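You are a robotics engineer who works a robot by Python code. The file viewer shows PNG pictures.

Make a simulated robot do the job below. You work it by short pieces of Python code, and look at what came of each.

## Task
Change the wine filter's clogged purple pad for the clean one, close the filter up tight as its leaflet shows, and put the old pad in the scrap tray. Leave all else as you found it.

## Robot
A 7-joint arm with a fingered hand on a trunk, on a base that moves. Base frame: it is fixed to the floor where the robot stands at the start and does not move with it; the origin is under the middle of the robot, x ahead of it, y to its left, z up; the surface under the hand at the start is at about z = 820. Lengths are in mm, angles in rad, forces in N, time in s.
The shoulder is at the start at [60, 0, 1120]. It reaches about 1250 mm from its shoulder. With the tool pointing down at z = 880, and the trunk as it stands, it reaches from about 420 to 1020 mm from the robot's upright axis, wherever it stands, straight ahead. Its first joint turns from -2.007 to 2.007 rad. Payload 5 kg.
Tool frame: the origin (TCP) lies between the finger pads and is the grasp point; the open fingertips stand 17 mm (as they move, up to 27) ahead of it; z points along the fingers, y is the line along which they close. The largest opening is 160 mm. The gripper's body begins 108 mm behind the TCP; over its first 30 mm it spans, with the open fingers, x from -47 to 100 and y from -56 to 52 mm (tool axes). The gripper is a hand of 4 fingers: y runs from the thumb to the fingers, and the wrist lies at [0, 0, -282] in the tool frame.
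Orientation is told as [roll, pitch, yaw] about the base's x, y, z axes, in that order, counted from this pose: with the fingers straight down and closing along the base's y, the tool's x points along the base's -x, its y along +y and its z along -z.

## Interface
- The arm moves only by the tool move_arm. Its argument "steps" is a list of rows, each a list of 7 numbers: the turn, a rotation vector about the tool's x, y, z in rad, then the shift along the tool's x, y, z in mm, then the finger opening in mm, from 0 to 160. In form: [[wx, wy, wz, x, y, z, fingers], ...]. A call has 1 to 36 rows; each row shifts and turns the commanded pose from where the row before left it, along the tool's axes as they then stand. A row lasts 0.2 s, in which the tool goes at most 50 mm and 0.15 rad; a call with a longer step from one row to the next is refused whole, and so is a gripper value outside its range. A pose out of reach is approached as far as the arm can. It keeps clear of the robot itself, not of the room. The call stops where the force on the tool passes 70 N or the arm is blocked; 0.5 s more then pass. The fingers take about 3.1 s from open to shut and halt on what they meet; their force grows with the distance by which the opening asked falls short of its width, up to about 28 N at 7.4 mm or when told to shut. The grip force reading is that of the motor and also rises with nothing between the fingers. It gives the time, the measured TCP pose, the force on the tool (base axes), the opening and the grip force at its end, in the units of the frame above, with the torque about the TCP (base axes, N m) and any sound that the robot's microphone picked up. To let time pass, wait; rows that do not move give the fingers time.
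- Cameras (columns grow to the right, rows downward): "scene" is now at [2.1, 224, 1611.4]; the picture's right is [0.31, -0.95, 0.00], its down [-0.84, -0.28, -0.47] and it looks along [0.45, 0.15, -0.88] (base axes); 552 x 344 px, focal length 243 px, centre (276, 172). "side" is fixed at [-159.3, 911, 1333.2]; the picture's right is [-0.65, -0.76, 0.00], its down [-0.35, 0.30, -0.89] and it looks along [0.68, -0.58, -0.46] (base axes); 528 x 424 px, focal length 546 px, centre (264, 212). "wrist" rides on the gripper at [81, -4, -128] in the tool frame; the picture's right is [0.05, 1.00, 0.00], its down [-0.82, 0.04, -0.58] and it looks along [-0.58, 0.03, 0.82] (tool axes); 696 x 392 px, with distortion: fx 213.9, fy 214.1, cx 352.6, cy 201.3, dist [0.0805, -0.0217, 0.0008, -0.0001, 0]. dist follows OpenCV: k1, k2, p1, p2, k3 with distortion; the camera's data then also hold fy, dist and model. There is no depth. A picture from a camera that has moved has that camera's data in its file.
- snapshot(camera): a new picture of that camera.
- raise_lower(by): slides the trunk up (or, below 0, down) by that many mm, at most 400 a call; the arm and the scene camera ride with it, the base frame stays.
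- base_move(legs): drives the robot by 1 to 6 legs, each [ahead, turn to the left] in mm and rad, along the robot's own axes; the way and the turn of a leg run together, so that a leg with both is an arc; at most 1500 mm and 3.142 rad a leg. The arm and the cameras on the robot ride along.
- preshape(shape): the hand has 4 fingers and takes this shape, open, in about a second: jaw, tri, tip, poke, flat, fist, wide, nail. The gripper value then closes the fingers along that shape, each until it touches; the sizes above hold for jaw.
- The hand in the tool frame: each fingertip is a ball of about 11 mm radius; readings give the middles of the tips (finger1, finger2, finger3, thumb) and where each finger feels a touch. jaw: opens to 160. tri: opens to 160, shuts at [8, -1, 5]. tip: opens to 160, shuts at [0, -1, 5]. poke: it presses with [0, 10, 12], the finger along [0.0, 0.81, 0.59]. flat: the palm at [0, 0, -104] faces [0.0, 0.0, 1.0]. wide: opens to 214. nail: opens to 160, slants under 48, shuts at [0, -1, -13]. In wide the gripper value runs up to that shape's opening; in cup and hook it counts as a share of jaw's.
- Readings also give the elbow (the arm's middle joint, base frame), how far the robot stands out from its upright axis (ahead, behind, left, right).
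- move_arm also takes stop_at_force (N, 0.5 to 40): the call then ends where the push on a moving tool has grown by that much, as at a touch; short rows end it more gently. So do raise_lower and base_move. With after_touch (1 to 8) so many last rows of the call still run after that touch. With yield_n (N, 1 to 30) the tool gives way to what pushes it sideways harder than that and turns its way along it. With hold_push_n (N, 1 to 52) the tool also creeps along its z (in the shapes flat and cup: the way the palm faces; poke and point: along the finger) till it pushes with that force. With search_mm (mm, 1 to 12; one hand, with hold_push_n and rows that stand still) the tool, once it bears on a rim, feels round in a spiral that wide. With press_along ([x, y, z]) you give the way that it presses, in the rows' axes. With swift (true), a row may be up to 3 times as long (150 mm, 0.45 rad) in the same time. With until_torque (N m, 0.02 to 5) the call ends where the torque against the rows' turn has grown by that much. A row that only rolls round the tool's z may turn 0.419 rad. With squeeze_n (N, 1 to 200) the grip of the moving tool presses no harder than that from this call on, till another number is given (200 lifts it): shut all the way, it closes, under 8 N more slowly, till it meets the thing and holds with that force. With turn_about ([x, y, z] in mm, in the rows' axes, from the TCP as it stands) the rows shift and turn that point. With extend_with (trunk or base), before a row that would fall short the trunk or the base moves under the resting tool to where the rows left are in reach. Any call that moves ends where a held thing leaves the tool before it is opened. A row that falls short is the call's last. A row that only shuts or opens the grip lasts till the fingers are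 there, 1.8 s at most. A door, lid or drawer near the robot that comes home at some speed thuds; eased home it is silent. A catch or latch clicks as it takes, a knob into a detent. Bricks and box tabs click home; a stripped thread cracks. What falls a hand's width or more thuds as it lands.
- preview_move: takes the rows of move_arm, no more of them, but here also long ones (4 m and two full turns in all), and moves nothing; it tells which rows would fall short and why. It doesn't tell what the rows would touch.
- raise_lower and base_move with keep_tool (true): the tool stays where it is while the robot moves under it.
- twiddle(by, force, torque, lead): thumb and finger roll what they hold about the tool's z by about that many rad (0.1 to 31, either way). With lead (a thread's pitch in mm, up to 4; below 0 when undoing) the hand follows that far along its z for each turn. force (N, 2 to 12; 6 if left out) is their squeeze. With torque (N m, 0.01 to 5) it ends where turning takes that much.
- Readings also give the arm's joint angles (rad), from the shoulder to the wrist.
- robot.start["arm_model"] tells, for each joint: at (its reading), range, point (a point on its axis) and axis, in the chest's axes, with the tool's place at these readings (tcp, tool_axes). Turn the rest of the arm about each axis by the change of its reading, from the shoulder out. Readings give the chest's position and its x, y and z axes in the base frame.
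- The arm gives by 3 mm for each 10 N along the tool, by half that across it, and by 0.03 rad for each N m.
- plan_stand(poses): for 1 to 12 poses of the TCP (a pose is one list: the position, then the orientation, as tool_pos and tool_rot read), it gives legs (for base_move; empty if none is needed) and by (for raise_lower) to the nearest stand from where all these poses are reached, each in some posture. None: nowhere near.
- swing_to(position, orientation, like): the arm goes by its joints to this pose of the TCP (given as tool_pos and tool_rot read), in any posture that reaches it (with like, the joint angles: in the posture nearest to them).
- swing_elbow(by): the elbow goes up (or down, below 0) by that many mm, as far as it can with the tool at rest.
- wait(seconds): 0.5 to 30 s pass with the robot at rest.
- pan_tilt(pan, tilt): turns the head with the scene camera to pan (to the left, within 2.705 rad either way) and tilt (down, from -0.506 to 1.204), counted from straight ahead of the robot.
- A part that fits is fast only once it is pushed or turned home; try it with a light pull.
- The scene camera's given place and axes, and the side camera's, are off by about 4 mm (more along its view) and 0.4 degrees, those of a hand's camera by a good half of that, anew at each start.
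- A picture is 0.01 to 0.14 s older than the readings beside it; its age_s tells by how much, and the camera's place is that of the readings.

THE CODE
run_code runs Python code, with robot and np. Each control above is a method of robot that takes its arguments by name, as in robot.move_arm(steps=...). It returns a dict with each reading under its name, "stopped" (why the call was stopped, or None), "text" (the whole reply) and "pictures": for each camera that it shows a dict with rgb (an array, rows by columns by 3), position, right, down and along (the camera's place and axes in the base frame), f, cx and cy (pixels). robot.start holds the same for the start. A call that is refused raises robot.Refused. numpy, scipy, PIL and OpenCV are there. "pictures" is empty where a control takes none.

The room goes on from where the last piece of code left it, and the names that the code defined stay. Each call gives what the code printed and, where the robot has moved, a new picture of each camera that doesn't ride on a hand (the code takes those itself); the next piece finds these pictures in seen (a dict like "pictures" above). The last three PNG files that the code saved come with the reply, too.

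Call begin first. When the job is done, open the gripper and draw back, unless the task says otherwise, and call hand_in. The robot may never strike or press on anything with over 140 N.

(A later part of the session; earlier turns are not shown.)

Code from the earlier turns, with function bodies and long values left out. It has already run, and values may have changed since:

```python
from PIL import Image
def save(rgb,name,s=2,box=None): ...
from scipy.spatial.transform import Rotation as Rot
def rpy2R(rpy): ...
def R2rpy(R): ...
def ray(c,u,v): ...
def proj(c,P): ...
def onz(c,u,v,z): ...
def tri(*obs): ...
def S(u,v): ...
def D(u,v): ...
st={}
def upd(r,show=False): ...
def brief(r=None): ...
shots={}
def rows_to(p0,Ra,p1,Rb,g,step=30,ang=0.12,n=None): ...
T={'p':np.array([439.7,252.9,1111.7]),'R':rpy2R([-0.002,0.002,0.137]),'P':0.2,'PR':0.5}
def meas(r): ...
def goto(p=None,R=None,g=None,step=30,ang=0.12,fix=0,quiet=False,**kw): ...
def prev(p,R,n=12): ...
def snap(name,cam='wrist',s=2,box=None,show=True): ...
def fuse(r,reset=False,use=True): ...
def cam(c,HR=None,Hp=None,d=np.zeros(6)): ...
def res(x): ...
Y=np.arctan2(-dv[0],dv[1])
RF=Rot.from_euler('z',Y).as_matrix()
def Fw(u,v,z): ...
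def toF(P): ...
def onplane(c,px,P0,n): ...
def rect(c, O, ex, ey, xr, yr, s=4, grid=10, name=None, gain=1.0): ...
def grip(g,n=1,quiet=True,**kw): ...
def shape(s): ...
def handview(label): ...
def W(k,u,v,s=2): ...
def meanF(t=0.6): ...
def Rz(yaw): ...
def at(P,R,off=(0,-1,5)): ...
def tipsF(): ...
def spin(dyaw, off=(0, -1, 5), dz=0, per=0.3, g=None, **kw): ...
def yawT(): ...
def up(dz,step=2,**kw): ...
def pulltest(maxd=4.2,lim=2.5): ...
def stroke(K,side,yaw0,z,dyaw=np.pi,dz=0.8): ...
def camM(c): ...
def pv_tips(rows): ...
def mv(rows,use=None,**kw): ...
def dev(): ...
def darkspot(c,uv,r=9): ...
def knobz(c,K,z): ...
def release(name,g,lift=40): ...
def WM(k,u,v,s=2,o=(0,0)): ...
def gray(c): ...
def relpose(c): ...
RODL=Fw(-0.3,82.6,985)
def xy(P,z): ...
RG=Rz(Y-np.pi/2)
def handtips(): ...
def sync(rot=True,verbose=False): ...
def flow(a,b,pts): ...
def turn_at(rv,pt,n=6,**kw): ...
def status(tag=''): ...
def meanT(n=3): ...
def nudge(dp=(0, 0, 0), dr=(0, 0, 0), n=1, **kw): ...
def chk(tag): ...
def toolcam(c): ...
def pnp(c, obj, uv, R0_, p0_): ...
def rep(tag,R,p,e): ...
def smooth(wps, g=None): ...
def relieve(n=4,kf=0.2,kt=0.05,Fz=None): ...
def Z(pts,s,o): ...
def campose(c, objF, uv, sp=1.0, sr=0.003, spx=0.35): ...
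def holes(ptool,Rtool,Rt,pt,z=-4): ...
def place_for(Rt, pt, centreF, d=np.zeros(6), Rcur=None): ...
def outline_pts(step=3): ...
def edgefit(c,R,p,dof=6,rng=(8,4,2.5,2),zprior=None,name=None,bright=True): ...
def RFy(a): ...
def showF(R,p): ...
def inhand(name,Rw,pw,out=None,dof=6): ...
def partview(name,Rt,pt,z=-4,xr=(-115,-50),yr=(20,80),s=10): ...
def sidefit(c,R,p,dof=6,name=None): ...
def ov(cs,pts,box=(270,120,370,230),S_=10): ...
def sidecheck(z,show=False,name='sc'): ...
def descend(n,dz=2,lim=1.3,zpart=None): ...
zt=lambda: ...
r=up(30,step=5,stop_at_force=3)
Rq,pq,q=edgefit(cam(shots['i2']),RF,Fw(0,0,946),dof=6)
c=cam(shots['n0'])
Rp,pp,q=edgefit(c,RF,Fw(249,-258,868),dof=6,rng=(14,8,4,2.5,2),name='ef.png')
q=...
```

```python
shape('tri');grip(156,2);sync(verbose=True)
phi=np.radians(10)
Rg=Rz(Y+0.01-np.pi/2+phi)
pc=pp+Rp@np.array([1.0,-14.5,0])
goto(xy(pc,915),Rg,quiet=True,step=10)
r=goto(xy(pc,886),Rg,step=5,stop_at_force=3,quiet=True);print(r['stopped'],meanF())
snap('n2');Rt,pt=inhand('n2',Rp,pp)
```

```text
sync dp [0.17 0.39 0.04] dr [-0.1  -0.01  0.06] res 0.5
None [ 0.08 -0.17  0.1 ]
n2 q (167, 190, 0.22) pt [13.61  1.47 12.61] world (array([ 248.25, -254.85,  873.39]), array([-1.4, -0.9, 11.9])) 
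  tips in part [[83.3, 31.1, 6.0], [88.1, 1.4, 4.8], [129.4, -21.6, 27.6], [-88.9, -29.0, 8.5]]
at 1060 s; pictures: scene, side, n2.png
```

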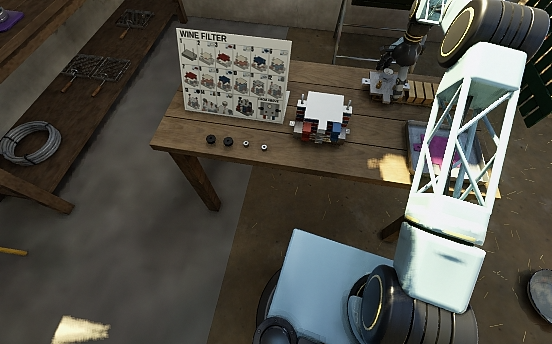

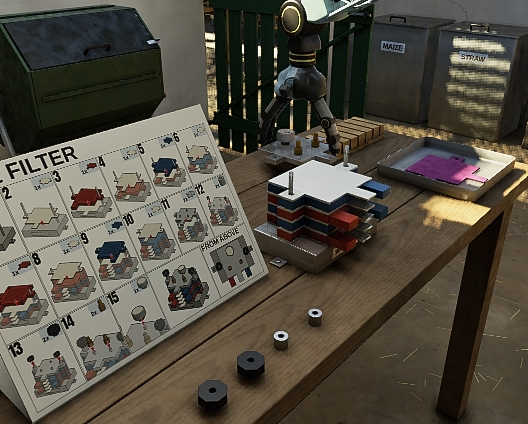

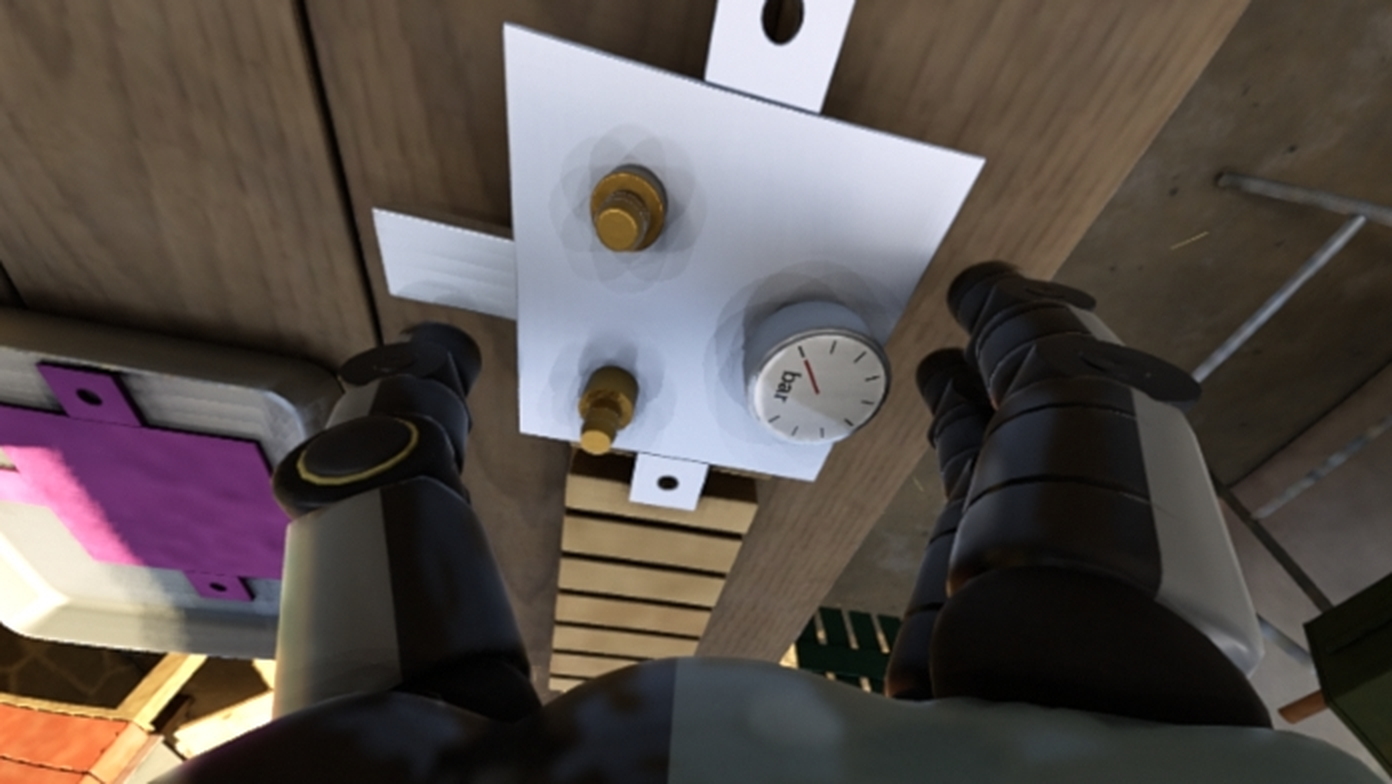

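```python
Rg2=Rg@Rot.from_rotvec([-0.014,0,0]).as_matrix()
pc2=pc+Rp@np.array([1.0,0.5,0])
r=goto(xy(pc2,871.8),Rg2,step=3,stop_at_force=3,quiet=True);print(r['stopped'],meanF())
snap('n3',show=False);Rt,pt=inhand('n3',Rp,pp)
grip(140,2,squeeze_n=200);grip(130,2);status('130')
grip(124,2);status('124')
grip(118,2);status('118')
snap('n4',show=False);Rt,pt=inhand('n4',Rp,pp)
grip(114,2);status('114')
snap('n5',show=False);Rt,pt=inhand('n5',Rp,pp)
up(5,step=1);status('up5')
snap('n6');Rt,pt=inhand('n6',Rp,pp+[0,0,3])
```

```text
None [ 0.31 -0.28  0.17]
n3 q (156, 178, 0.23) pt [13.44  0.07 -0.25] world (array([ 247.9 , -254.76,  872.06]), array([-1.7,  2.3,  2.8])) 
  tips in part [[84.5, 32.3, -5.4], [89.5, 2.7, -6.5], [130.6, -20.1, 16.9], [-87.2, -29.4, -5.9]]
130 F [-1.33 -0.45  0.32] T [-0.01, 0.0, -0.09] w 137.3 gf 27.8 z 872.4 
   tips [[29.9, 78.1, 7.0], [0.2, 72.9, 8.8], [-29.7, 96.5, 3.9], [0.0, -77.7, 6.0]] 
   touch [[32.7, 71.0, 6.8], [1.8, 66.4, 8.2], None, [-1.5, -69.1, 3.4]]
124 F [-0.9  -0.46 -0.24] T [-0.02, -0.02, -0.08] w 137.3 gf 27.6 z 872.4 
   tips [[29.9, 78.1, 7.0], [0.2, 72.9, 8.8], [-29.7, 96.5, 3.9], [0.0, -77.7, 6.0]] 
   touch [[31.3, 71.0, 7.1], [1.4, 66.3, 7.5], None, [-1.1, -69.3, 3.2]]
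118 F [-0.85 -0.57  0.05] T [-0.01, -0.02, -0.11] w 137.3 gf 27.5 z 872.4 
   tips [[29.9, 78.1, 7.0], [0.2, 72.9, 8.8], [-29.7, 96.5, 3.9], [0.0, -77.7, 6.0]] 
   touch [[32.6, 70.8, 7.3], [0.6, 66.5, 7.7], None, [-0.7, -68.7, 2.6]]
n4 q (155, 180, 0.22) pt [13.52  1.31 -0.75] world (array([ 249.09, -254.46,  872.57]), array([-1.7,  2.7, 18. ])) 
  tips in part [[73.1, 28.9, -6.4], [73.0, -1.2, -8.4], [101.1, -26.8, -3.1], [-75.6, -26.4, -8.1]]
114 F [-1.01 -0.02  0.2 ] T [0.02, -0.04, -0.1] w 137.3 gf 29.0 z 872.4 
   tips [[29.9, 78.1, 7.0], [0.2, 72.9, 8.8], [-29.6, 94.4, 4.0], [0.0, -77.7, 6.0]] 
   touch [[31.7, 72.0, 6.6], [-0.3, 64.9, 7.5], None, [-1.9, -68.3, 3.2]]
n5 q (156, 181, 0.22) pt [13.52  1.31 -0.75] world (array([ 249.09, -254.46,  872.56]), array([-1.8,  2.9, 18.2])) 
  tips in part [[73.1, 28.9, -6.4], [73.0, -1.2, -8.3], [99.0, -27.1, -3.2], [-75.6, -26.4, -8.1]]
up5 F [ 0.15  0.31 -6.64] T [-0.1, -0.07, 0.02] w 137.3 gf 28.2 z 874.1 
   tips [[29.9, 78.1, 7.0], [0.2, 72.9, 8.8], [-29.6, 94.4, 4.0], [0.0, -77.7, 6.0]] 
   touch [[31.3, 71.3, 6.9], [1.3, 66.7, 7.7], None, [-0.8, -69.2, 2.5]]
n6 q (148, 183, 0.21) pt [13.56  1.33 -0.38] world (array([ 249.11, -254.41,  877.2 ]), array([-15.6,  -1.9,  19.8])) 
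  tips in part [[73.1, 28.8, -6.0], [72.9, -1.3, -8.3], [98.9, -27.3, -3.7], [-75.7, -26.2, -7.8]]
at 1071 s; pictures: scene, side, n6.png
```

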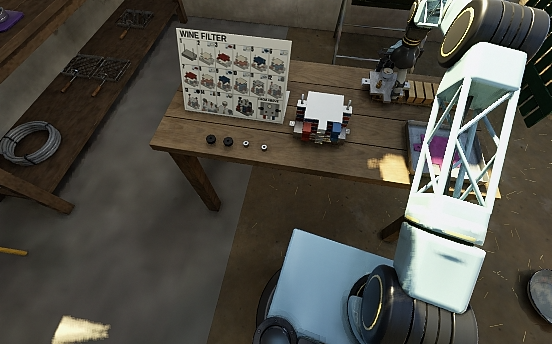

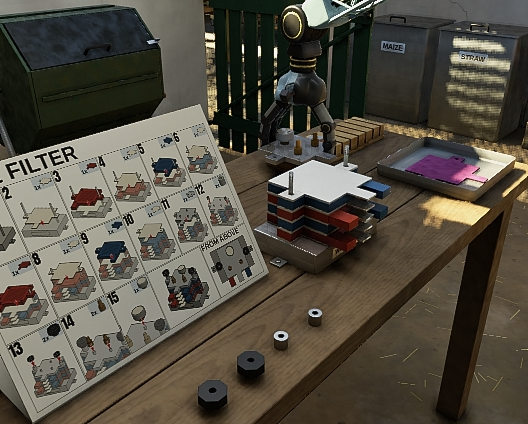

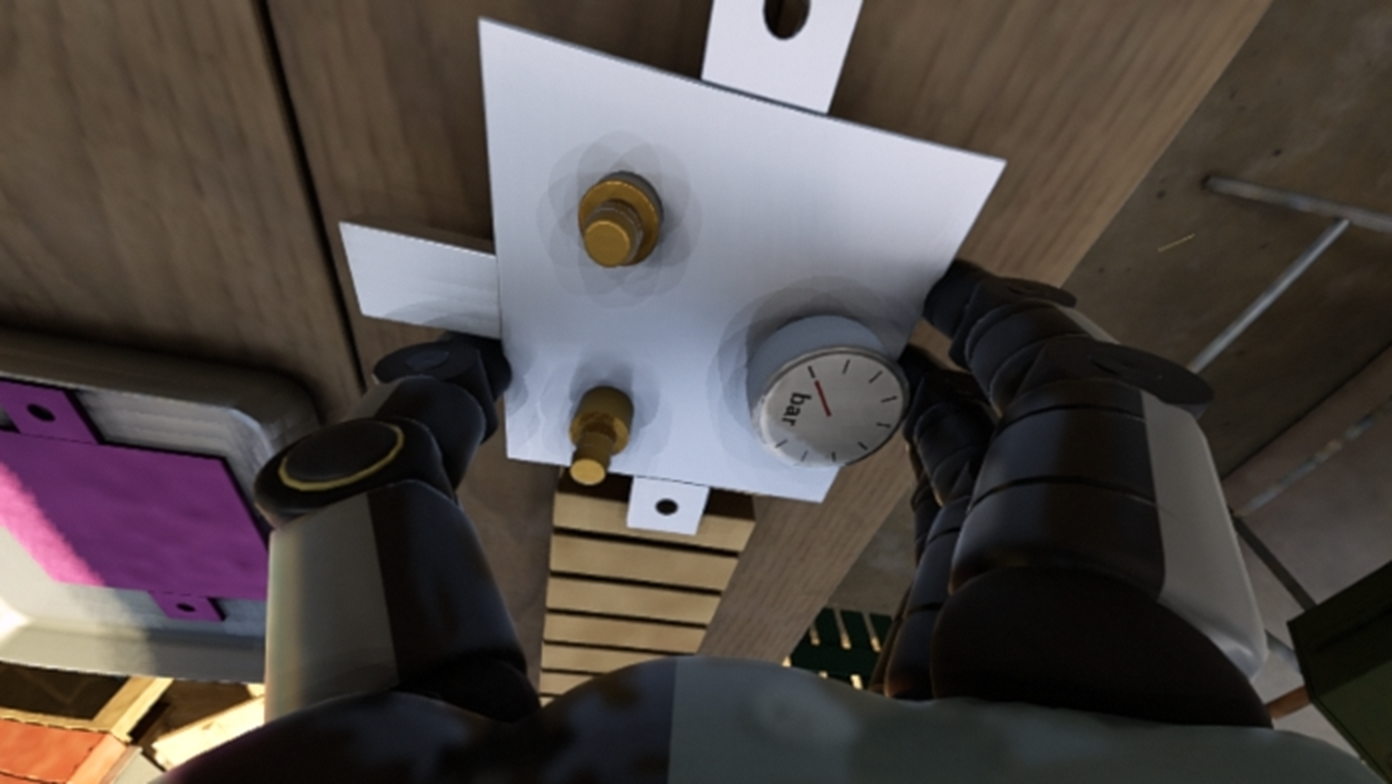

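```python
up(7,step=1.5);status('up12')
snap('n7',show=False);Rt,pt=inhand('n7',Rp,pp+[0,0,10])
robot.wait(seconds=4);status('wait')
snap('n8',show=False);Rt,pt=inhand('n8',Rp,pp+[0,0,10])
```

```text
up12 F [ 0.17  0.28 -7.63] T [-0.11, -0.07, -0.02] w 136.5 gf 28.1 z 882.2 
   tips [[29.9, 78.1, 7.0], [0.2, 72.9, 8.8], [-29.6, 94.4, 4.0], [0.0, -77.7, 6.0]] 
   touch [[32.2, 71.4, 7.2], [0.9, 66.1, 8.0], None, [-2.0, -68.3, 2.6]]
n7 q (152, 183, 0.22) pt [13.6   1.36 -0.38] world (array([ 249.13, -254.37,  884.2 ]), array([-33.1,  -9.1,  20.5])) 
  tips in part [[73.1, 28.8, -6.0], [72.8, -1.2, -8.9], [98.9, -27.3, -4.9], [-75.7, -26.1, -7.7]]
wait F [-0.04  0.3  -8.01] T [-0.08, -0.07, -0.02] w 136.5 gf 28.0 z 882.2 
   tips [[29.9, 78.1, 7.0], [0.2, 72.9, 8.8], [-29.6, 94.4, 4.0], [0.0, -77.7, 6.0]] 
   touch [[31.2, 71.3, 7.5], [1.6, 66.6, 8.7], None, [-1.2, -68.4, 2.5]]
n8 q (152, 184, 0.21) pt [13.61  1.36 -0.38] world (array([ 249.13, -254.36,  884.2 ]), array([-33.2,  -9.1,  20.5])) 
  tips in part [[73.1, 28.8, -6.0], [72.8, -1.2, -8.9], [98.9, -27.3, -4.9], [-75.7, -26.1, -7.7]]
at 1078 s; pictures: scene, side
```

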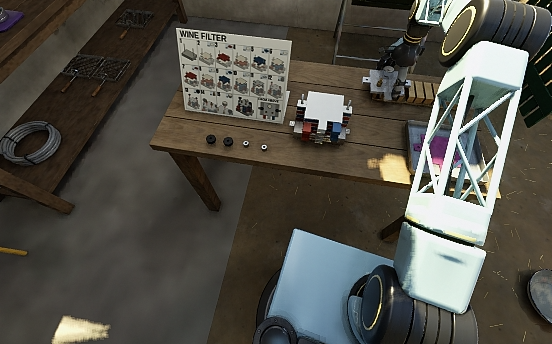

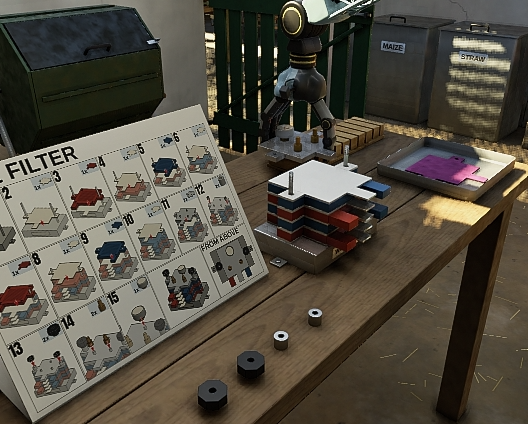

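```python
pA,RA=place_for(Rt,pt,(-0.3,-0.2,1030))
mv(smooth([(xy(T['p'],1030),T['R'],16)]))
snap('n9',show=False);Rt,pt=inhand('n9',Rp,xy(pp,1030))
pA,RA=place_for(Rt,pt,(-0.3,-0.2,1030))
mv(smooth([(pA,RA,32)]))
sync(verbose=True)
goto(pA,RA,quiet=True);status('over')
snap('o0');Rt,pt=inhand('o0',RF,Fw(-0.3,-0.2,1030))
print(toF(st['p'])-toF(T['p']))
```

```text
n9 q (154, 181, 0.22) pt [13.6   1.34 -0.2 ] world (array([ 249.12, -254.37, 1030.22]), array([-38.6, -12.9,  24.4])) 
  tips in part [[73.2, 28.6, -5.9], [72.8, -1.5, -9.0], [98.8, -27.6, -5.2], [-75.9, -25.7, -7.4]]
sync dp [-0.34 -0.07  0.75] dr [-0.08  0.49  0.07] res 0.37
over F [-0.15  0.03 -7.44] T [-0.07, -0.04, -0.01] w 136.4 gf 28.1 z 1028.5 
   tips [[29.9, 78.1, 7.0], [0.2, 72.9, 8.8], [-29.6, 94.4, 4.0], [0.0, -77.7, 6.0]] 
   touch [[32.8, 70.9, 7.2], [1.2, 66.1, 7.9], None, [-1.8, -70.0, 3.6]]
o0 q (135, 182, 0.25) pt [13.38  1.39  0.28] world (array([  -0.22,   -0.39, 1029.51]), array([-5.1, -7.1,  5.1])) 
  tips in part [[73.2, 28.4, -5.8], [72.6, -1.6, -9.0], [98.5, -27.9, -5.6], [-76.1, -25.1, -6.5]]
[ 2.13  0.27 -0.74]
at 1089 s; pictures: scene, side, o0.png
```

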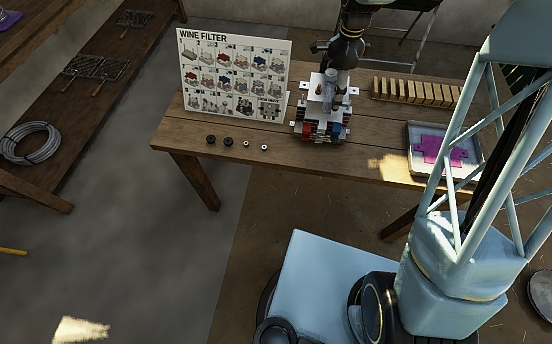

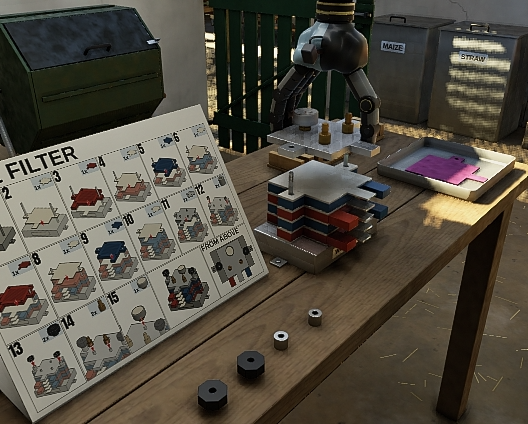

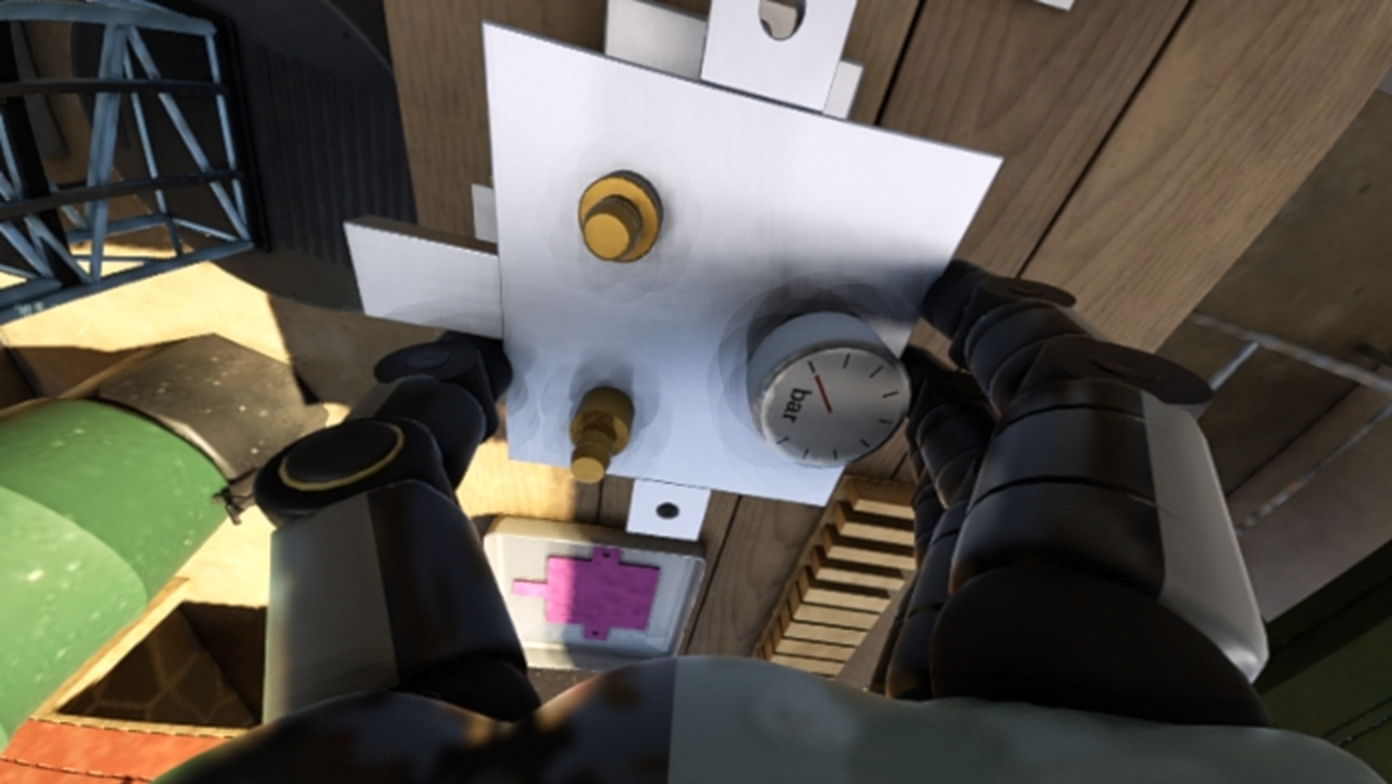

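```python
pA,RA=place_for(Rt,pt,(-0.3,-0.2,1003.5))
goto(pA,RA,step=3,quiet=True,stop_at_force=2.5);F0=meanF();print(F0)
c=snap('o1',s=8,box=(290,0,450,70));Rt,pt=inhand('o1',RF,Fw(-0.3,-0.2,1003.5))
print('side',sidecheck(1001),toF(st['p'])-toF(T['p']))
save(shots['sc']['rgb'],'sc.png',8,(255,115,385,215))
cw=cam(c);print('rod top',proj(cw,RODL),'base corner',proj(cw,Fw(70,100,857)))
```

```text
[-0.05  0.   -7.33]
o1 q (141, 183, 0.26) pt [13.41  1.38  0.29] world (array([  -0.32,   -0.18, 1003.49]), array([-1.6, -0.6,  0.9])) 
  tips in part [[73.3, 28.3, -5.8], [72.6, -1.7, -9.0], [98.5, -28.0, -5.7], [-75.5, -25.3, -5.1]]
side [[0.51, -0.29], [0.21, 0.81]] [ 2.05 -0.79 -0.46]
rod top [[385.08  11.2 ]] base corner [[441.38  30.7 ]]
at 1092 s; pictures: scene, side, o1.png, sc.png
```

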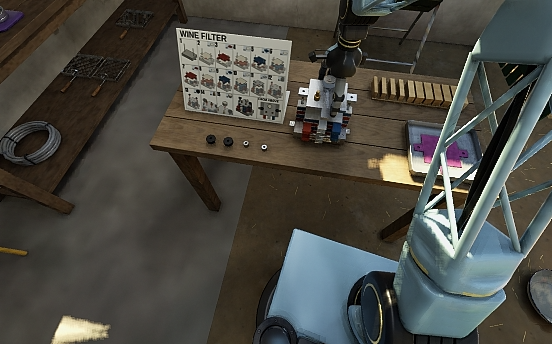

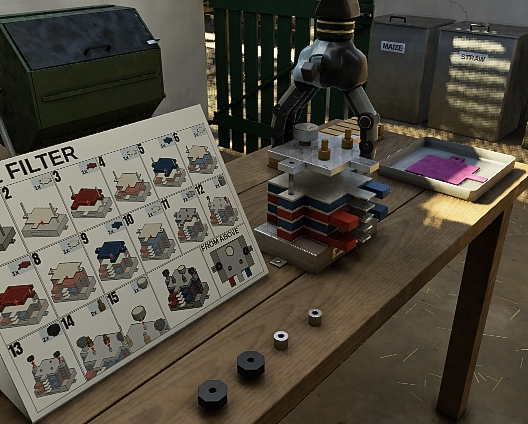

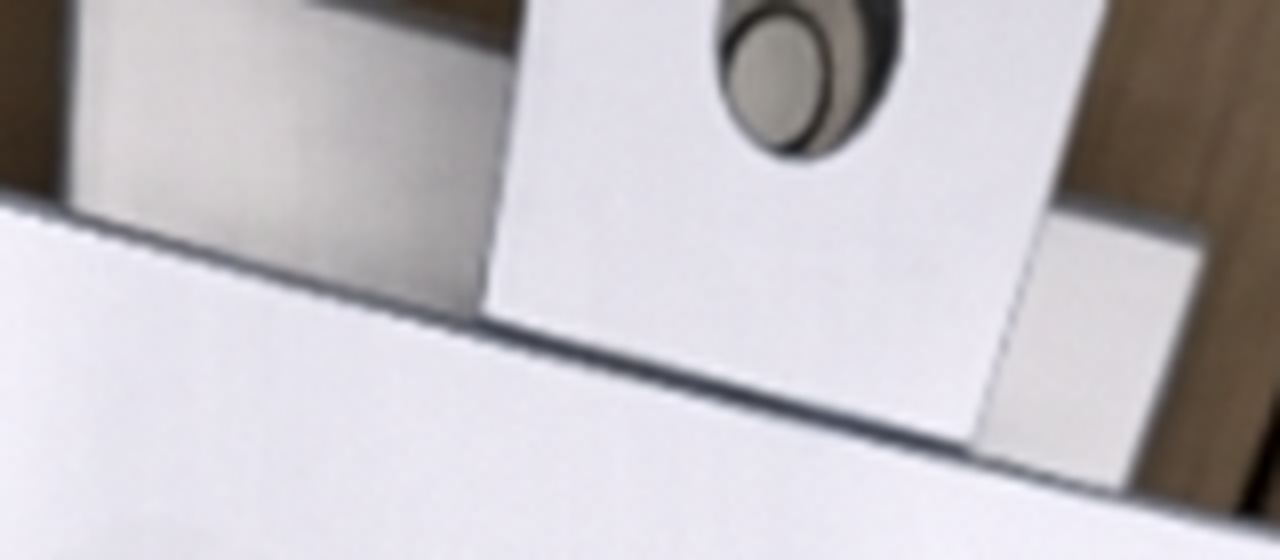

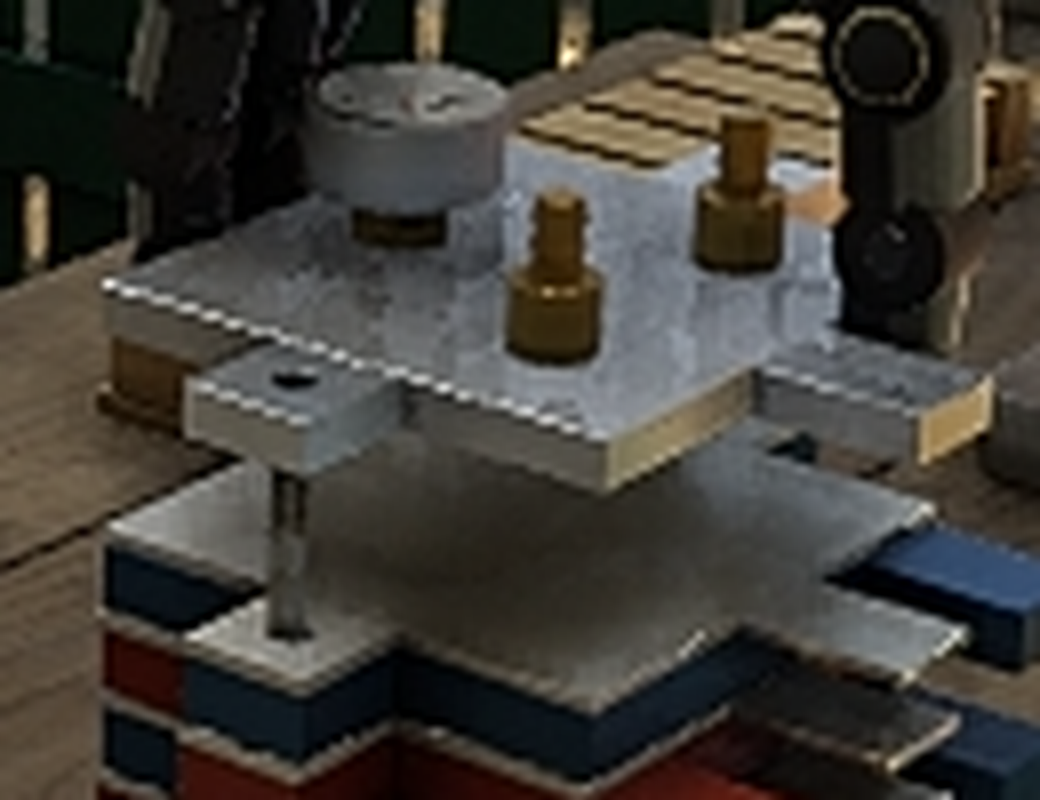

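```python
descend(11,dz=2,lim=1.6)
snap('o2');snap('h8s','side',s=8,box=(255,125,385,225));
```

```text
1001.5 F [-0.07 -0.32 -0.19] T [-0.06, -0.07, -0.02] dp [-0.01  0.04 -0.05] dr [ 0.  2. -1.] None
999.5 F [-0.35 -0.23  0.21] T [-0.06, -0.03, 0.0] dp [-0.01  0.   -0.01] dr [-0.  1. -0.] None
997.5 F [-0.13  0.   -0.2 ] T [-0.1, -0.03, 0.0] dp [-0.01  0.01 -0.01] dr [-0.  1. -0.] None
995.5 F [ 0.1   0.12 -0.26] T [-0.07, -0.04, 0.0] dp [ 0.01 -0.04 -0.02] dr [-1.  1.  0.] None
993.5 F [0.17 0.51 0.45] T [-0.11, -0.03, -0.04] dp [ 0.01 -0.01 -0.03] dr [-2.  3. -0.] None
991.5 F [ 0.19  0.35 -0.22] T [-0.11, -0.02, 0.0] dp [ 0.1   0.07 -0.15] dr [-3.  8. -2.] None
989.5 F [ 0.28 -0.12  0.43] T [-0.08, -0.05, -0.02] dp [ 0.09  0.07 -0.14] dr [-3.  8. -2.] None
987.5 F [ 0.27 -0.12 -0.14] T [-0.13, -0.05, -0.02] dp [ 0.09  0.05 -0.13] dr [-2.  7. -2.] None
985.5 F [ 0.02  0.11 -0.26] T [-0.06, -0.04, 0.01] dp [ 0.01 -0.09  0.02] dr [-2.  0.  1.] None
983.5 F [-0.25 -0.01 -0.03] T [-0.11, -0.03, 0.03] dp [ 0.   -0.06  0.02] dr [-2.  1.  0.] None
981.5 F [-0.13 -0.37 -0.16] T [-0.11, -0.04, 0.0] dp [-0.01 -0.07  0.06] dr [-2.  0.  1.] None
at 1105 s; pictures: scene, side, o2.png, h8s.png
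```

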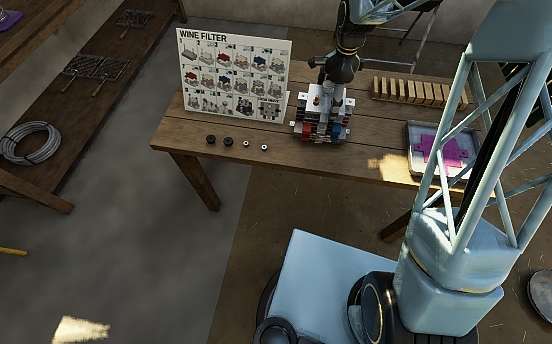

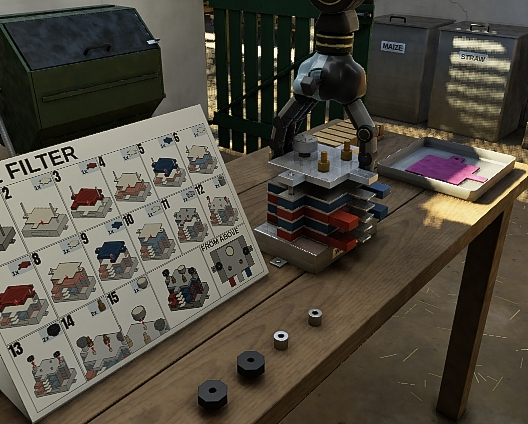

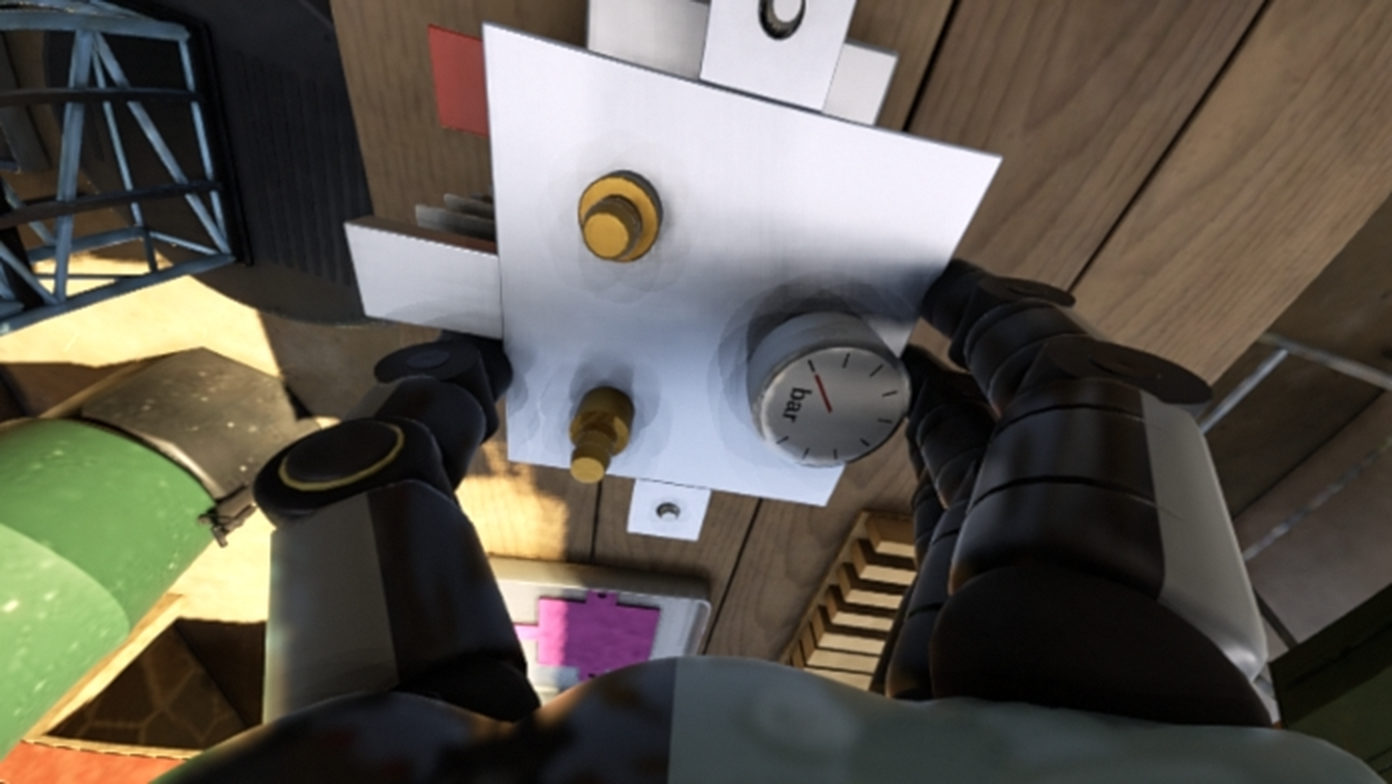

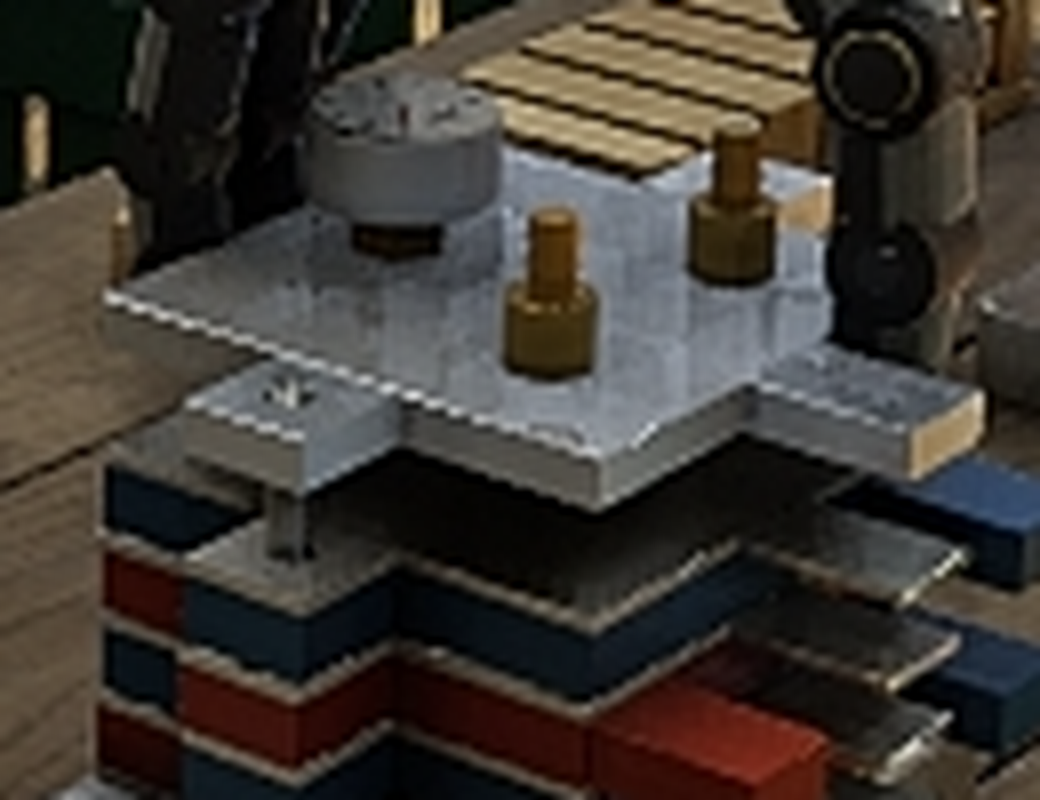

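```python
r=up(966-zt(),step=2.5,stop_at_force=3);print(zt(),r['stopped'],meanF()-F0)
for i in range(12):
    up(-1.2,step=1.2);F=meanF(0.5)
    print(round(zt(),1),(F).round(2),st['r']['wrist_torque'])
    if F[2]>-0.8: break
snap('o3');snap('h8s','side',s=8,box=(255,135,385,235));Rt2,pt2=inhand('o3',RF,Fw(0,0,zt()))
```

```text
965.9999999999997 None [ 0.36  0.19 -0.15]
964.8 [ 0.91  0.15 -7.49] [-0.09, -0.05, 0.04]
963.6 [ 1.16  0.57 -7.42] [-0.07, -0.05, -0.01]
962.4 [-0.3   0.11 -7.5 ] [-0.1, -0.06, 0.01]
961.2 [ 1.99 -0.03 -7.34] [-0.05, -0.05, -0.01]
960.0 [ 2.29  0.58 -7.5 ] [-0.08, -0.04, -0.07]
958.8 [ 2.42  0.83 -7.16] [-0.05, -0.06, -0.06]
957.6 [ 2.51  1.01 -6.69] [-0.07, -0.11, -0.15]
956.4 [ 0.65  0.31 -5.98] [-0.04, -0.06, -0.09]
955.2 [ 0.88 -1.14 -2.05] [0.05, -0.1, -0.57]
954.0 [ 1.96 -3.06  1.99] [-0.05, 0.05, -0.36]
o3 q (135, 174, 0.27) pt [15.83  1.99  1.34] world (array([ -0.09,   2.35, 953.06]), array([ 4. , -1.8, 26.2])) 
  tips in part [[69.8, 23.9, -5.7], [69.4, -6.3, -7.4], [97.4, -33.1, -4.7], [-72.0, -25.8, -4.4]]
at 1118 s; pictures: scene, side, o3.png, h8s.png
```

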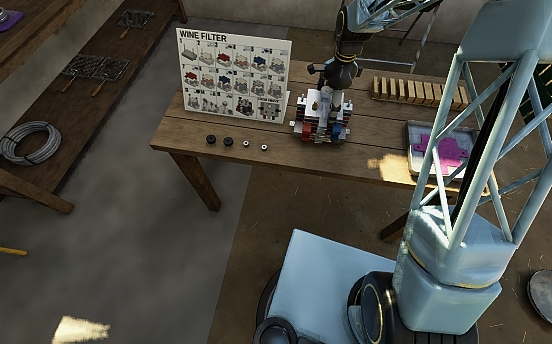

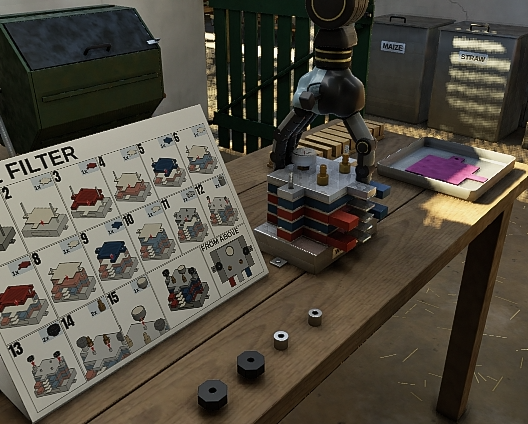

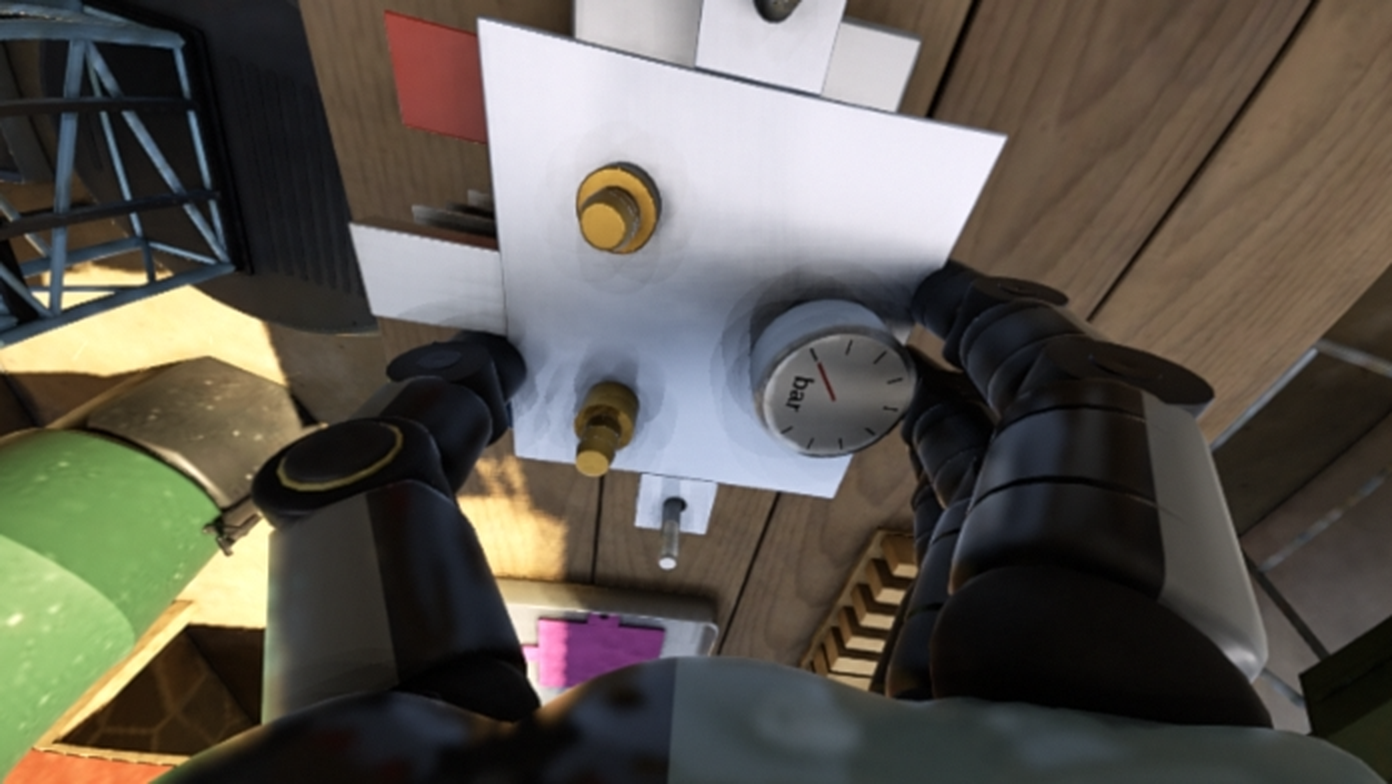

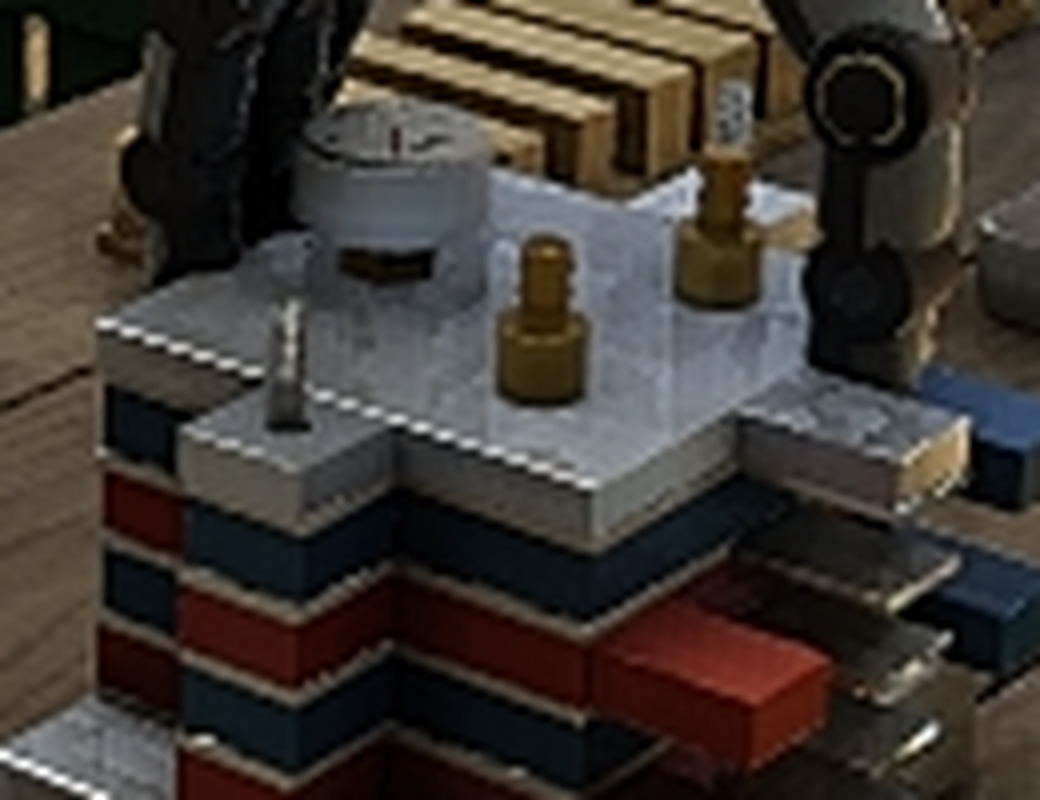

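```python
grip(140,2);grip(156,2);print(meanF());sync(verbose=True)
r=up(30,step=4,stop_at_force=3);print(r['stopped'])
goto(xy(T['p'],1040),quiet=True,step=20)
goto(Fw(0,0,1060),RG,quiet=True)
c=snap('o4')
Rq,pq,q=edgefit(cam(c),RF,Fw(0,0,956),dof=6);print('top',showF(Rq,pq),q)
Image.fromarray(np.vstack([np.array(Image.fromarray(shots[n]['rgb'][:260,200:500]).resize((900,780),Image.LANCZOS)) for n in ('p0','o4')])).save('cmp.png')
```

```text
[ 0.15 -0.11  0.13]
sync dp [ 0.69 -0.43 -0.64] dr [-0.31 -0.21  0.12] res 0.2
None
top (array([  1.67,   1.73, 955.86]), array([ 1.3,  1.9, 10.2])) (208, 223, 0.21)
at 1126 s; pictures: scene, side, o4.png, cmp.png
```

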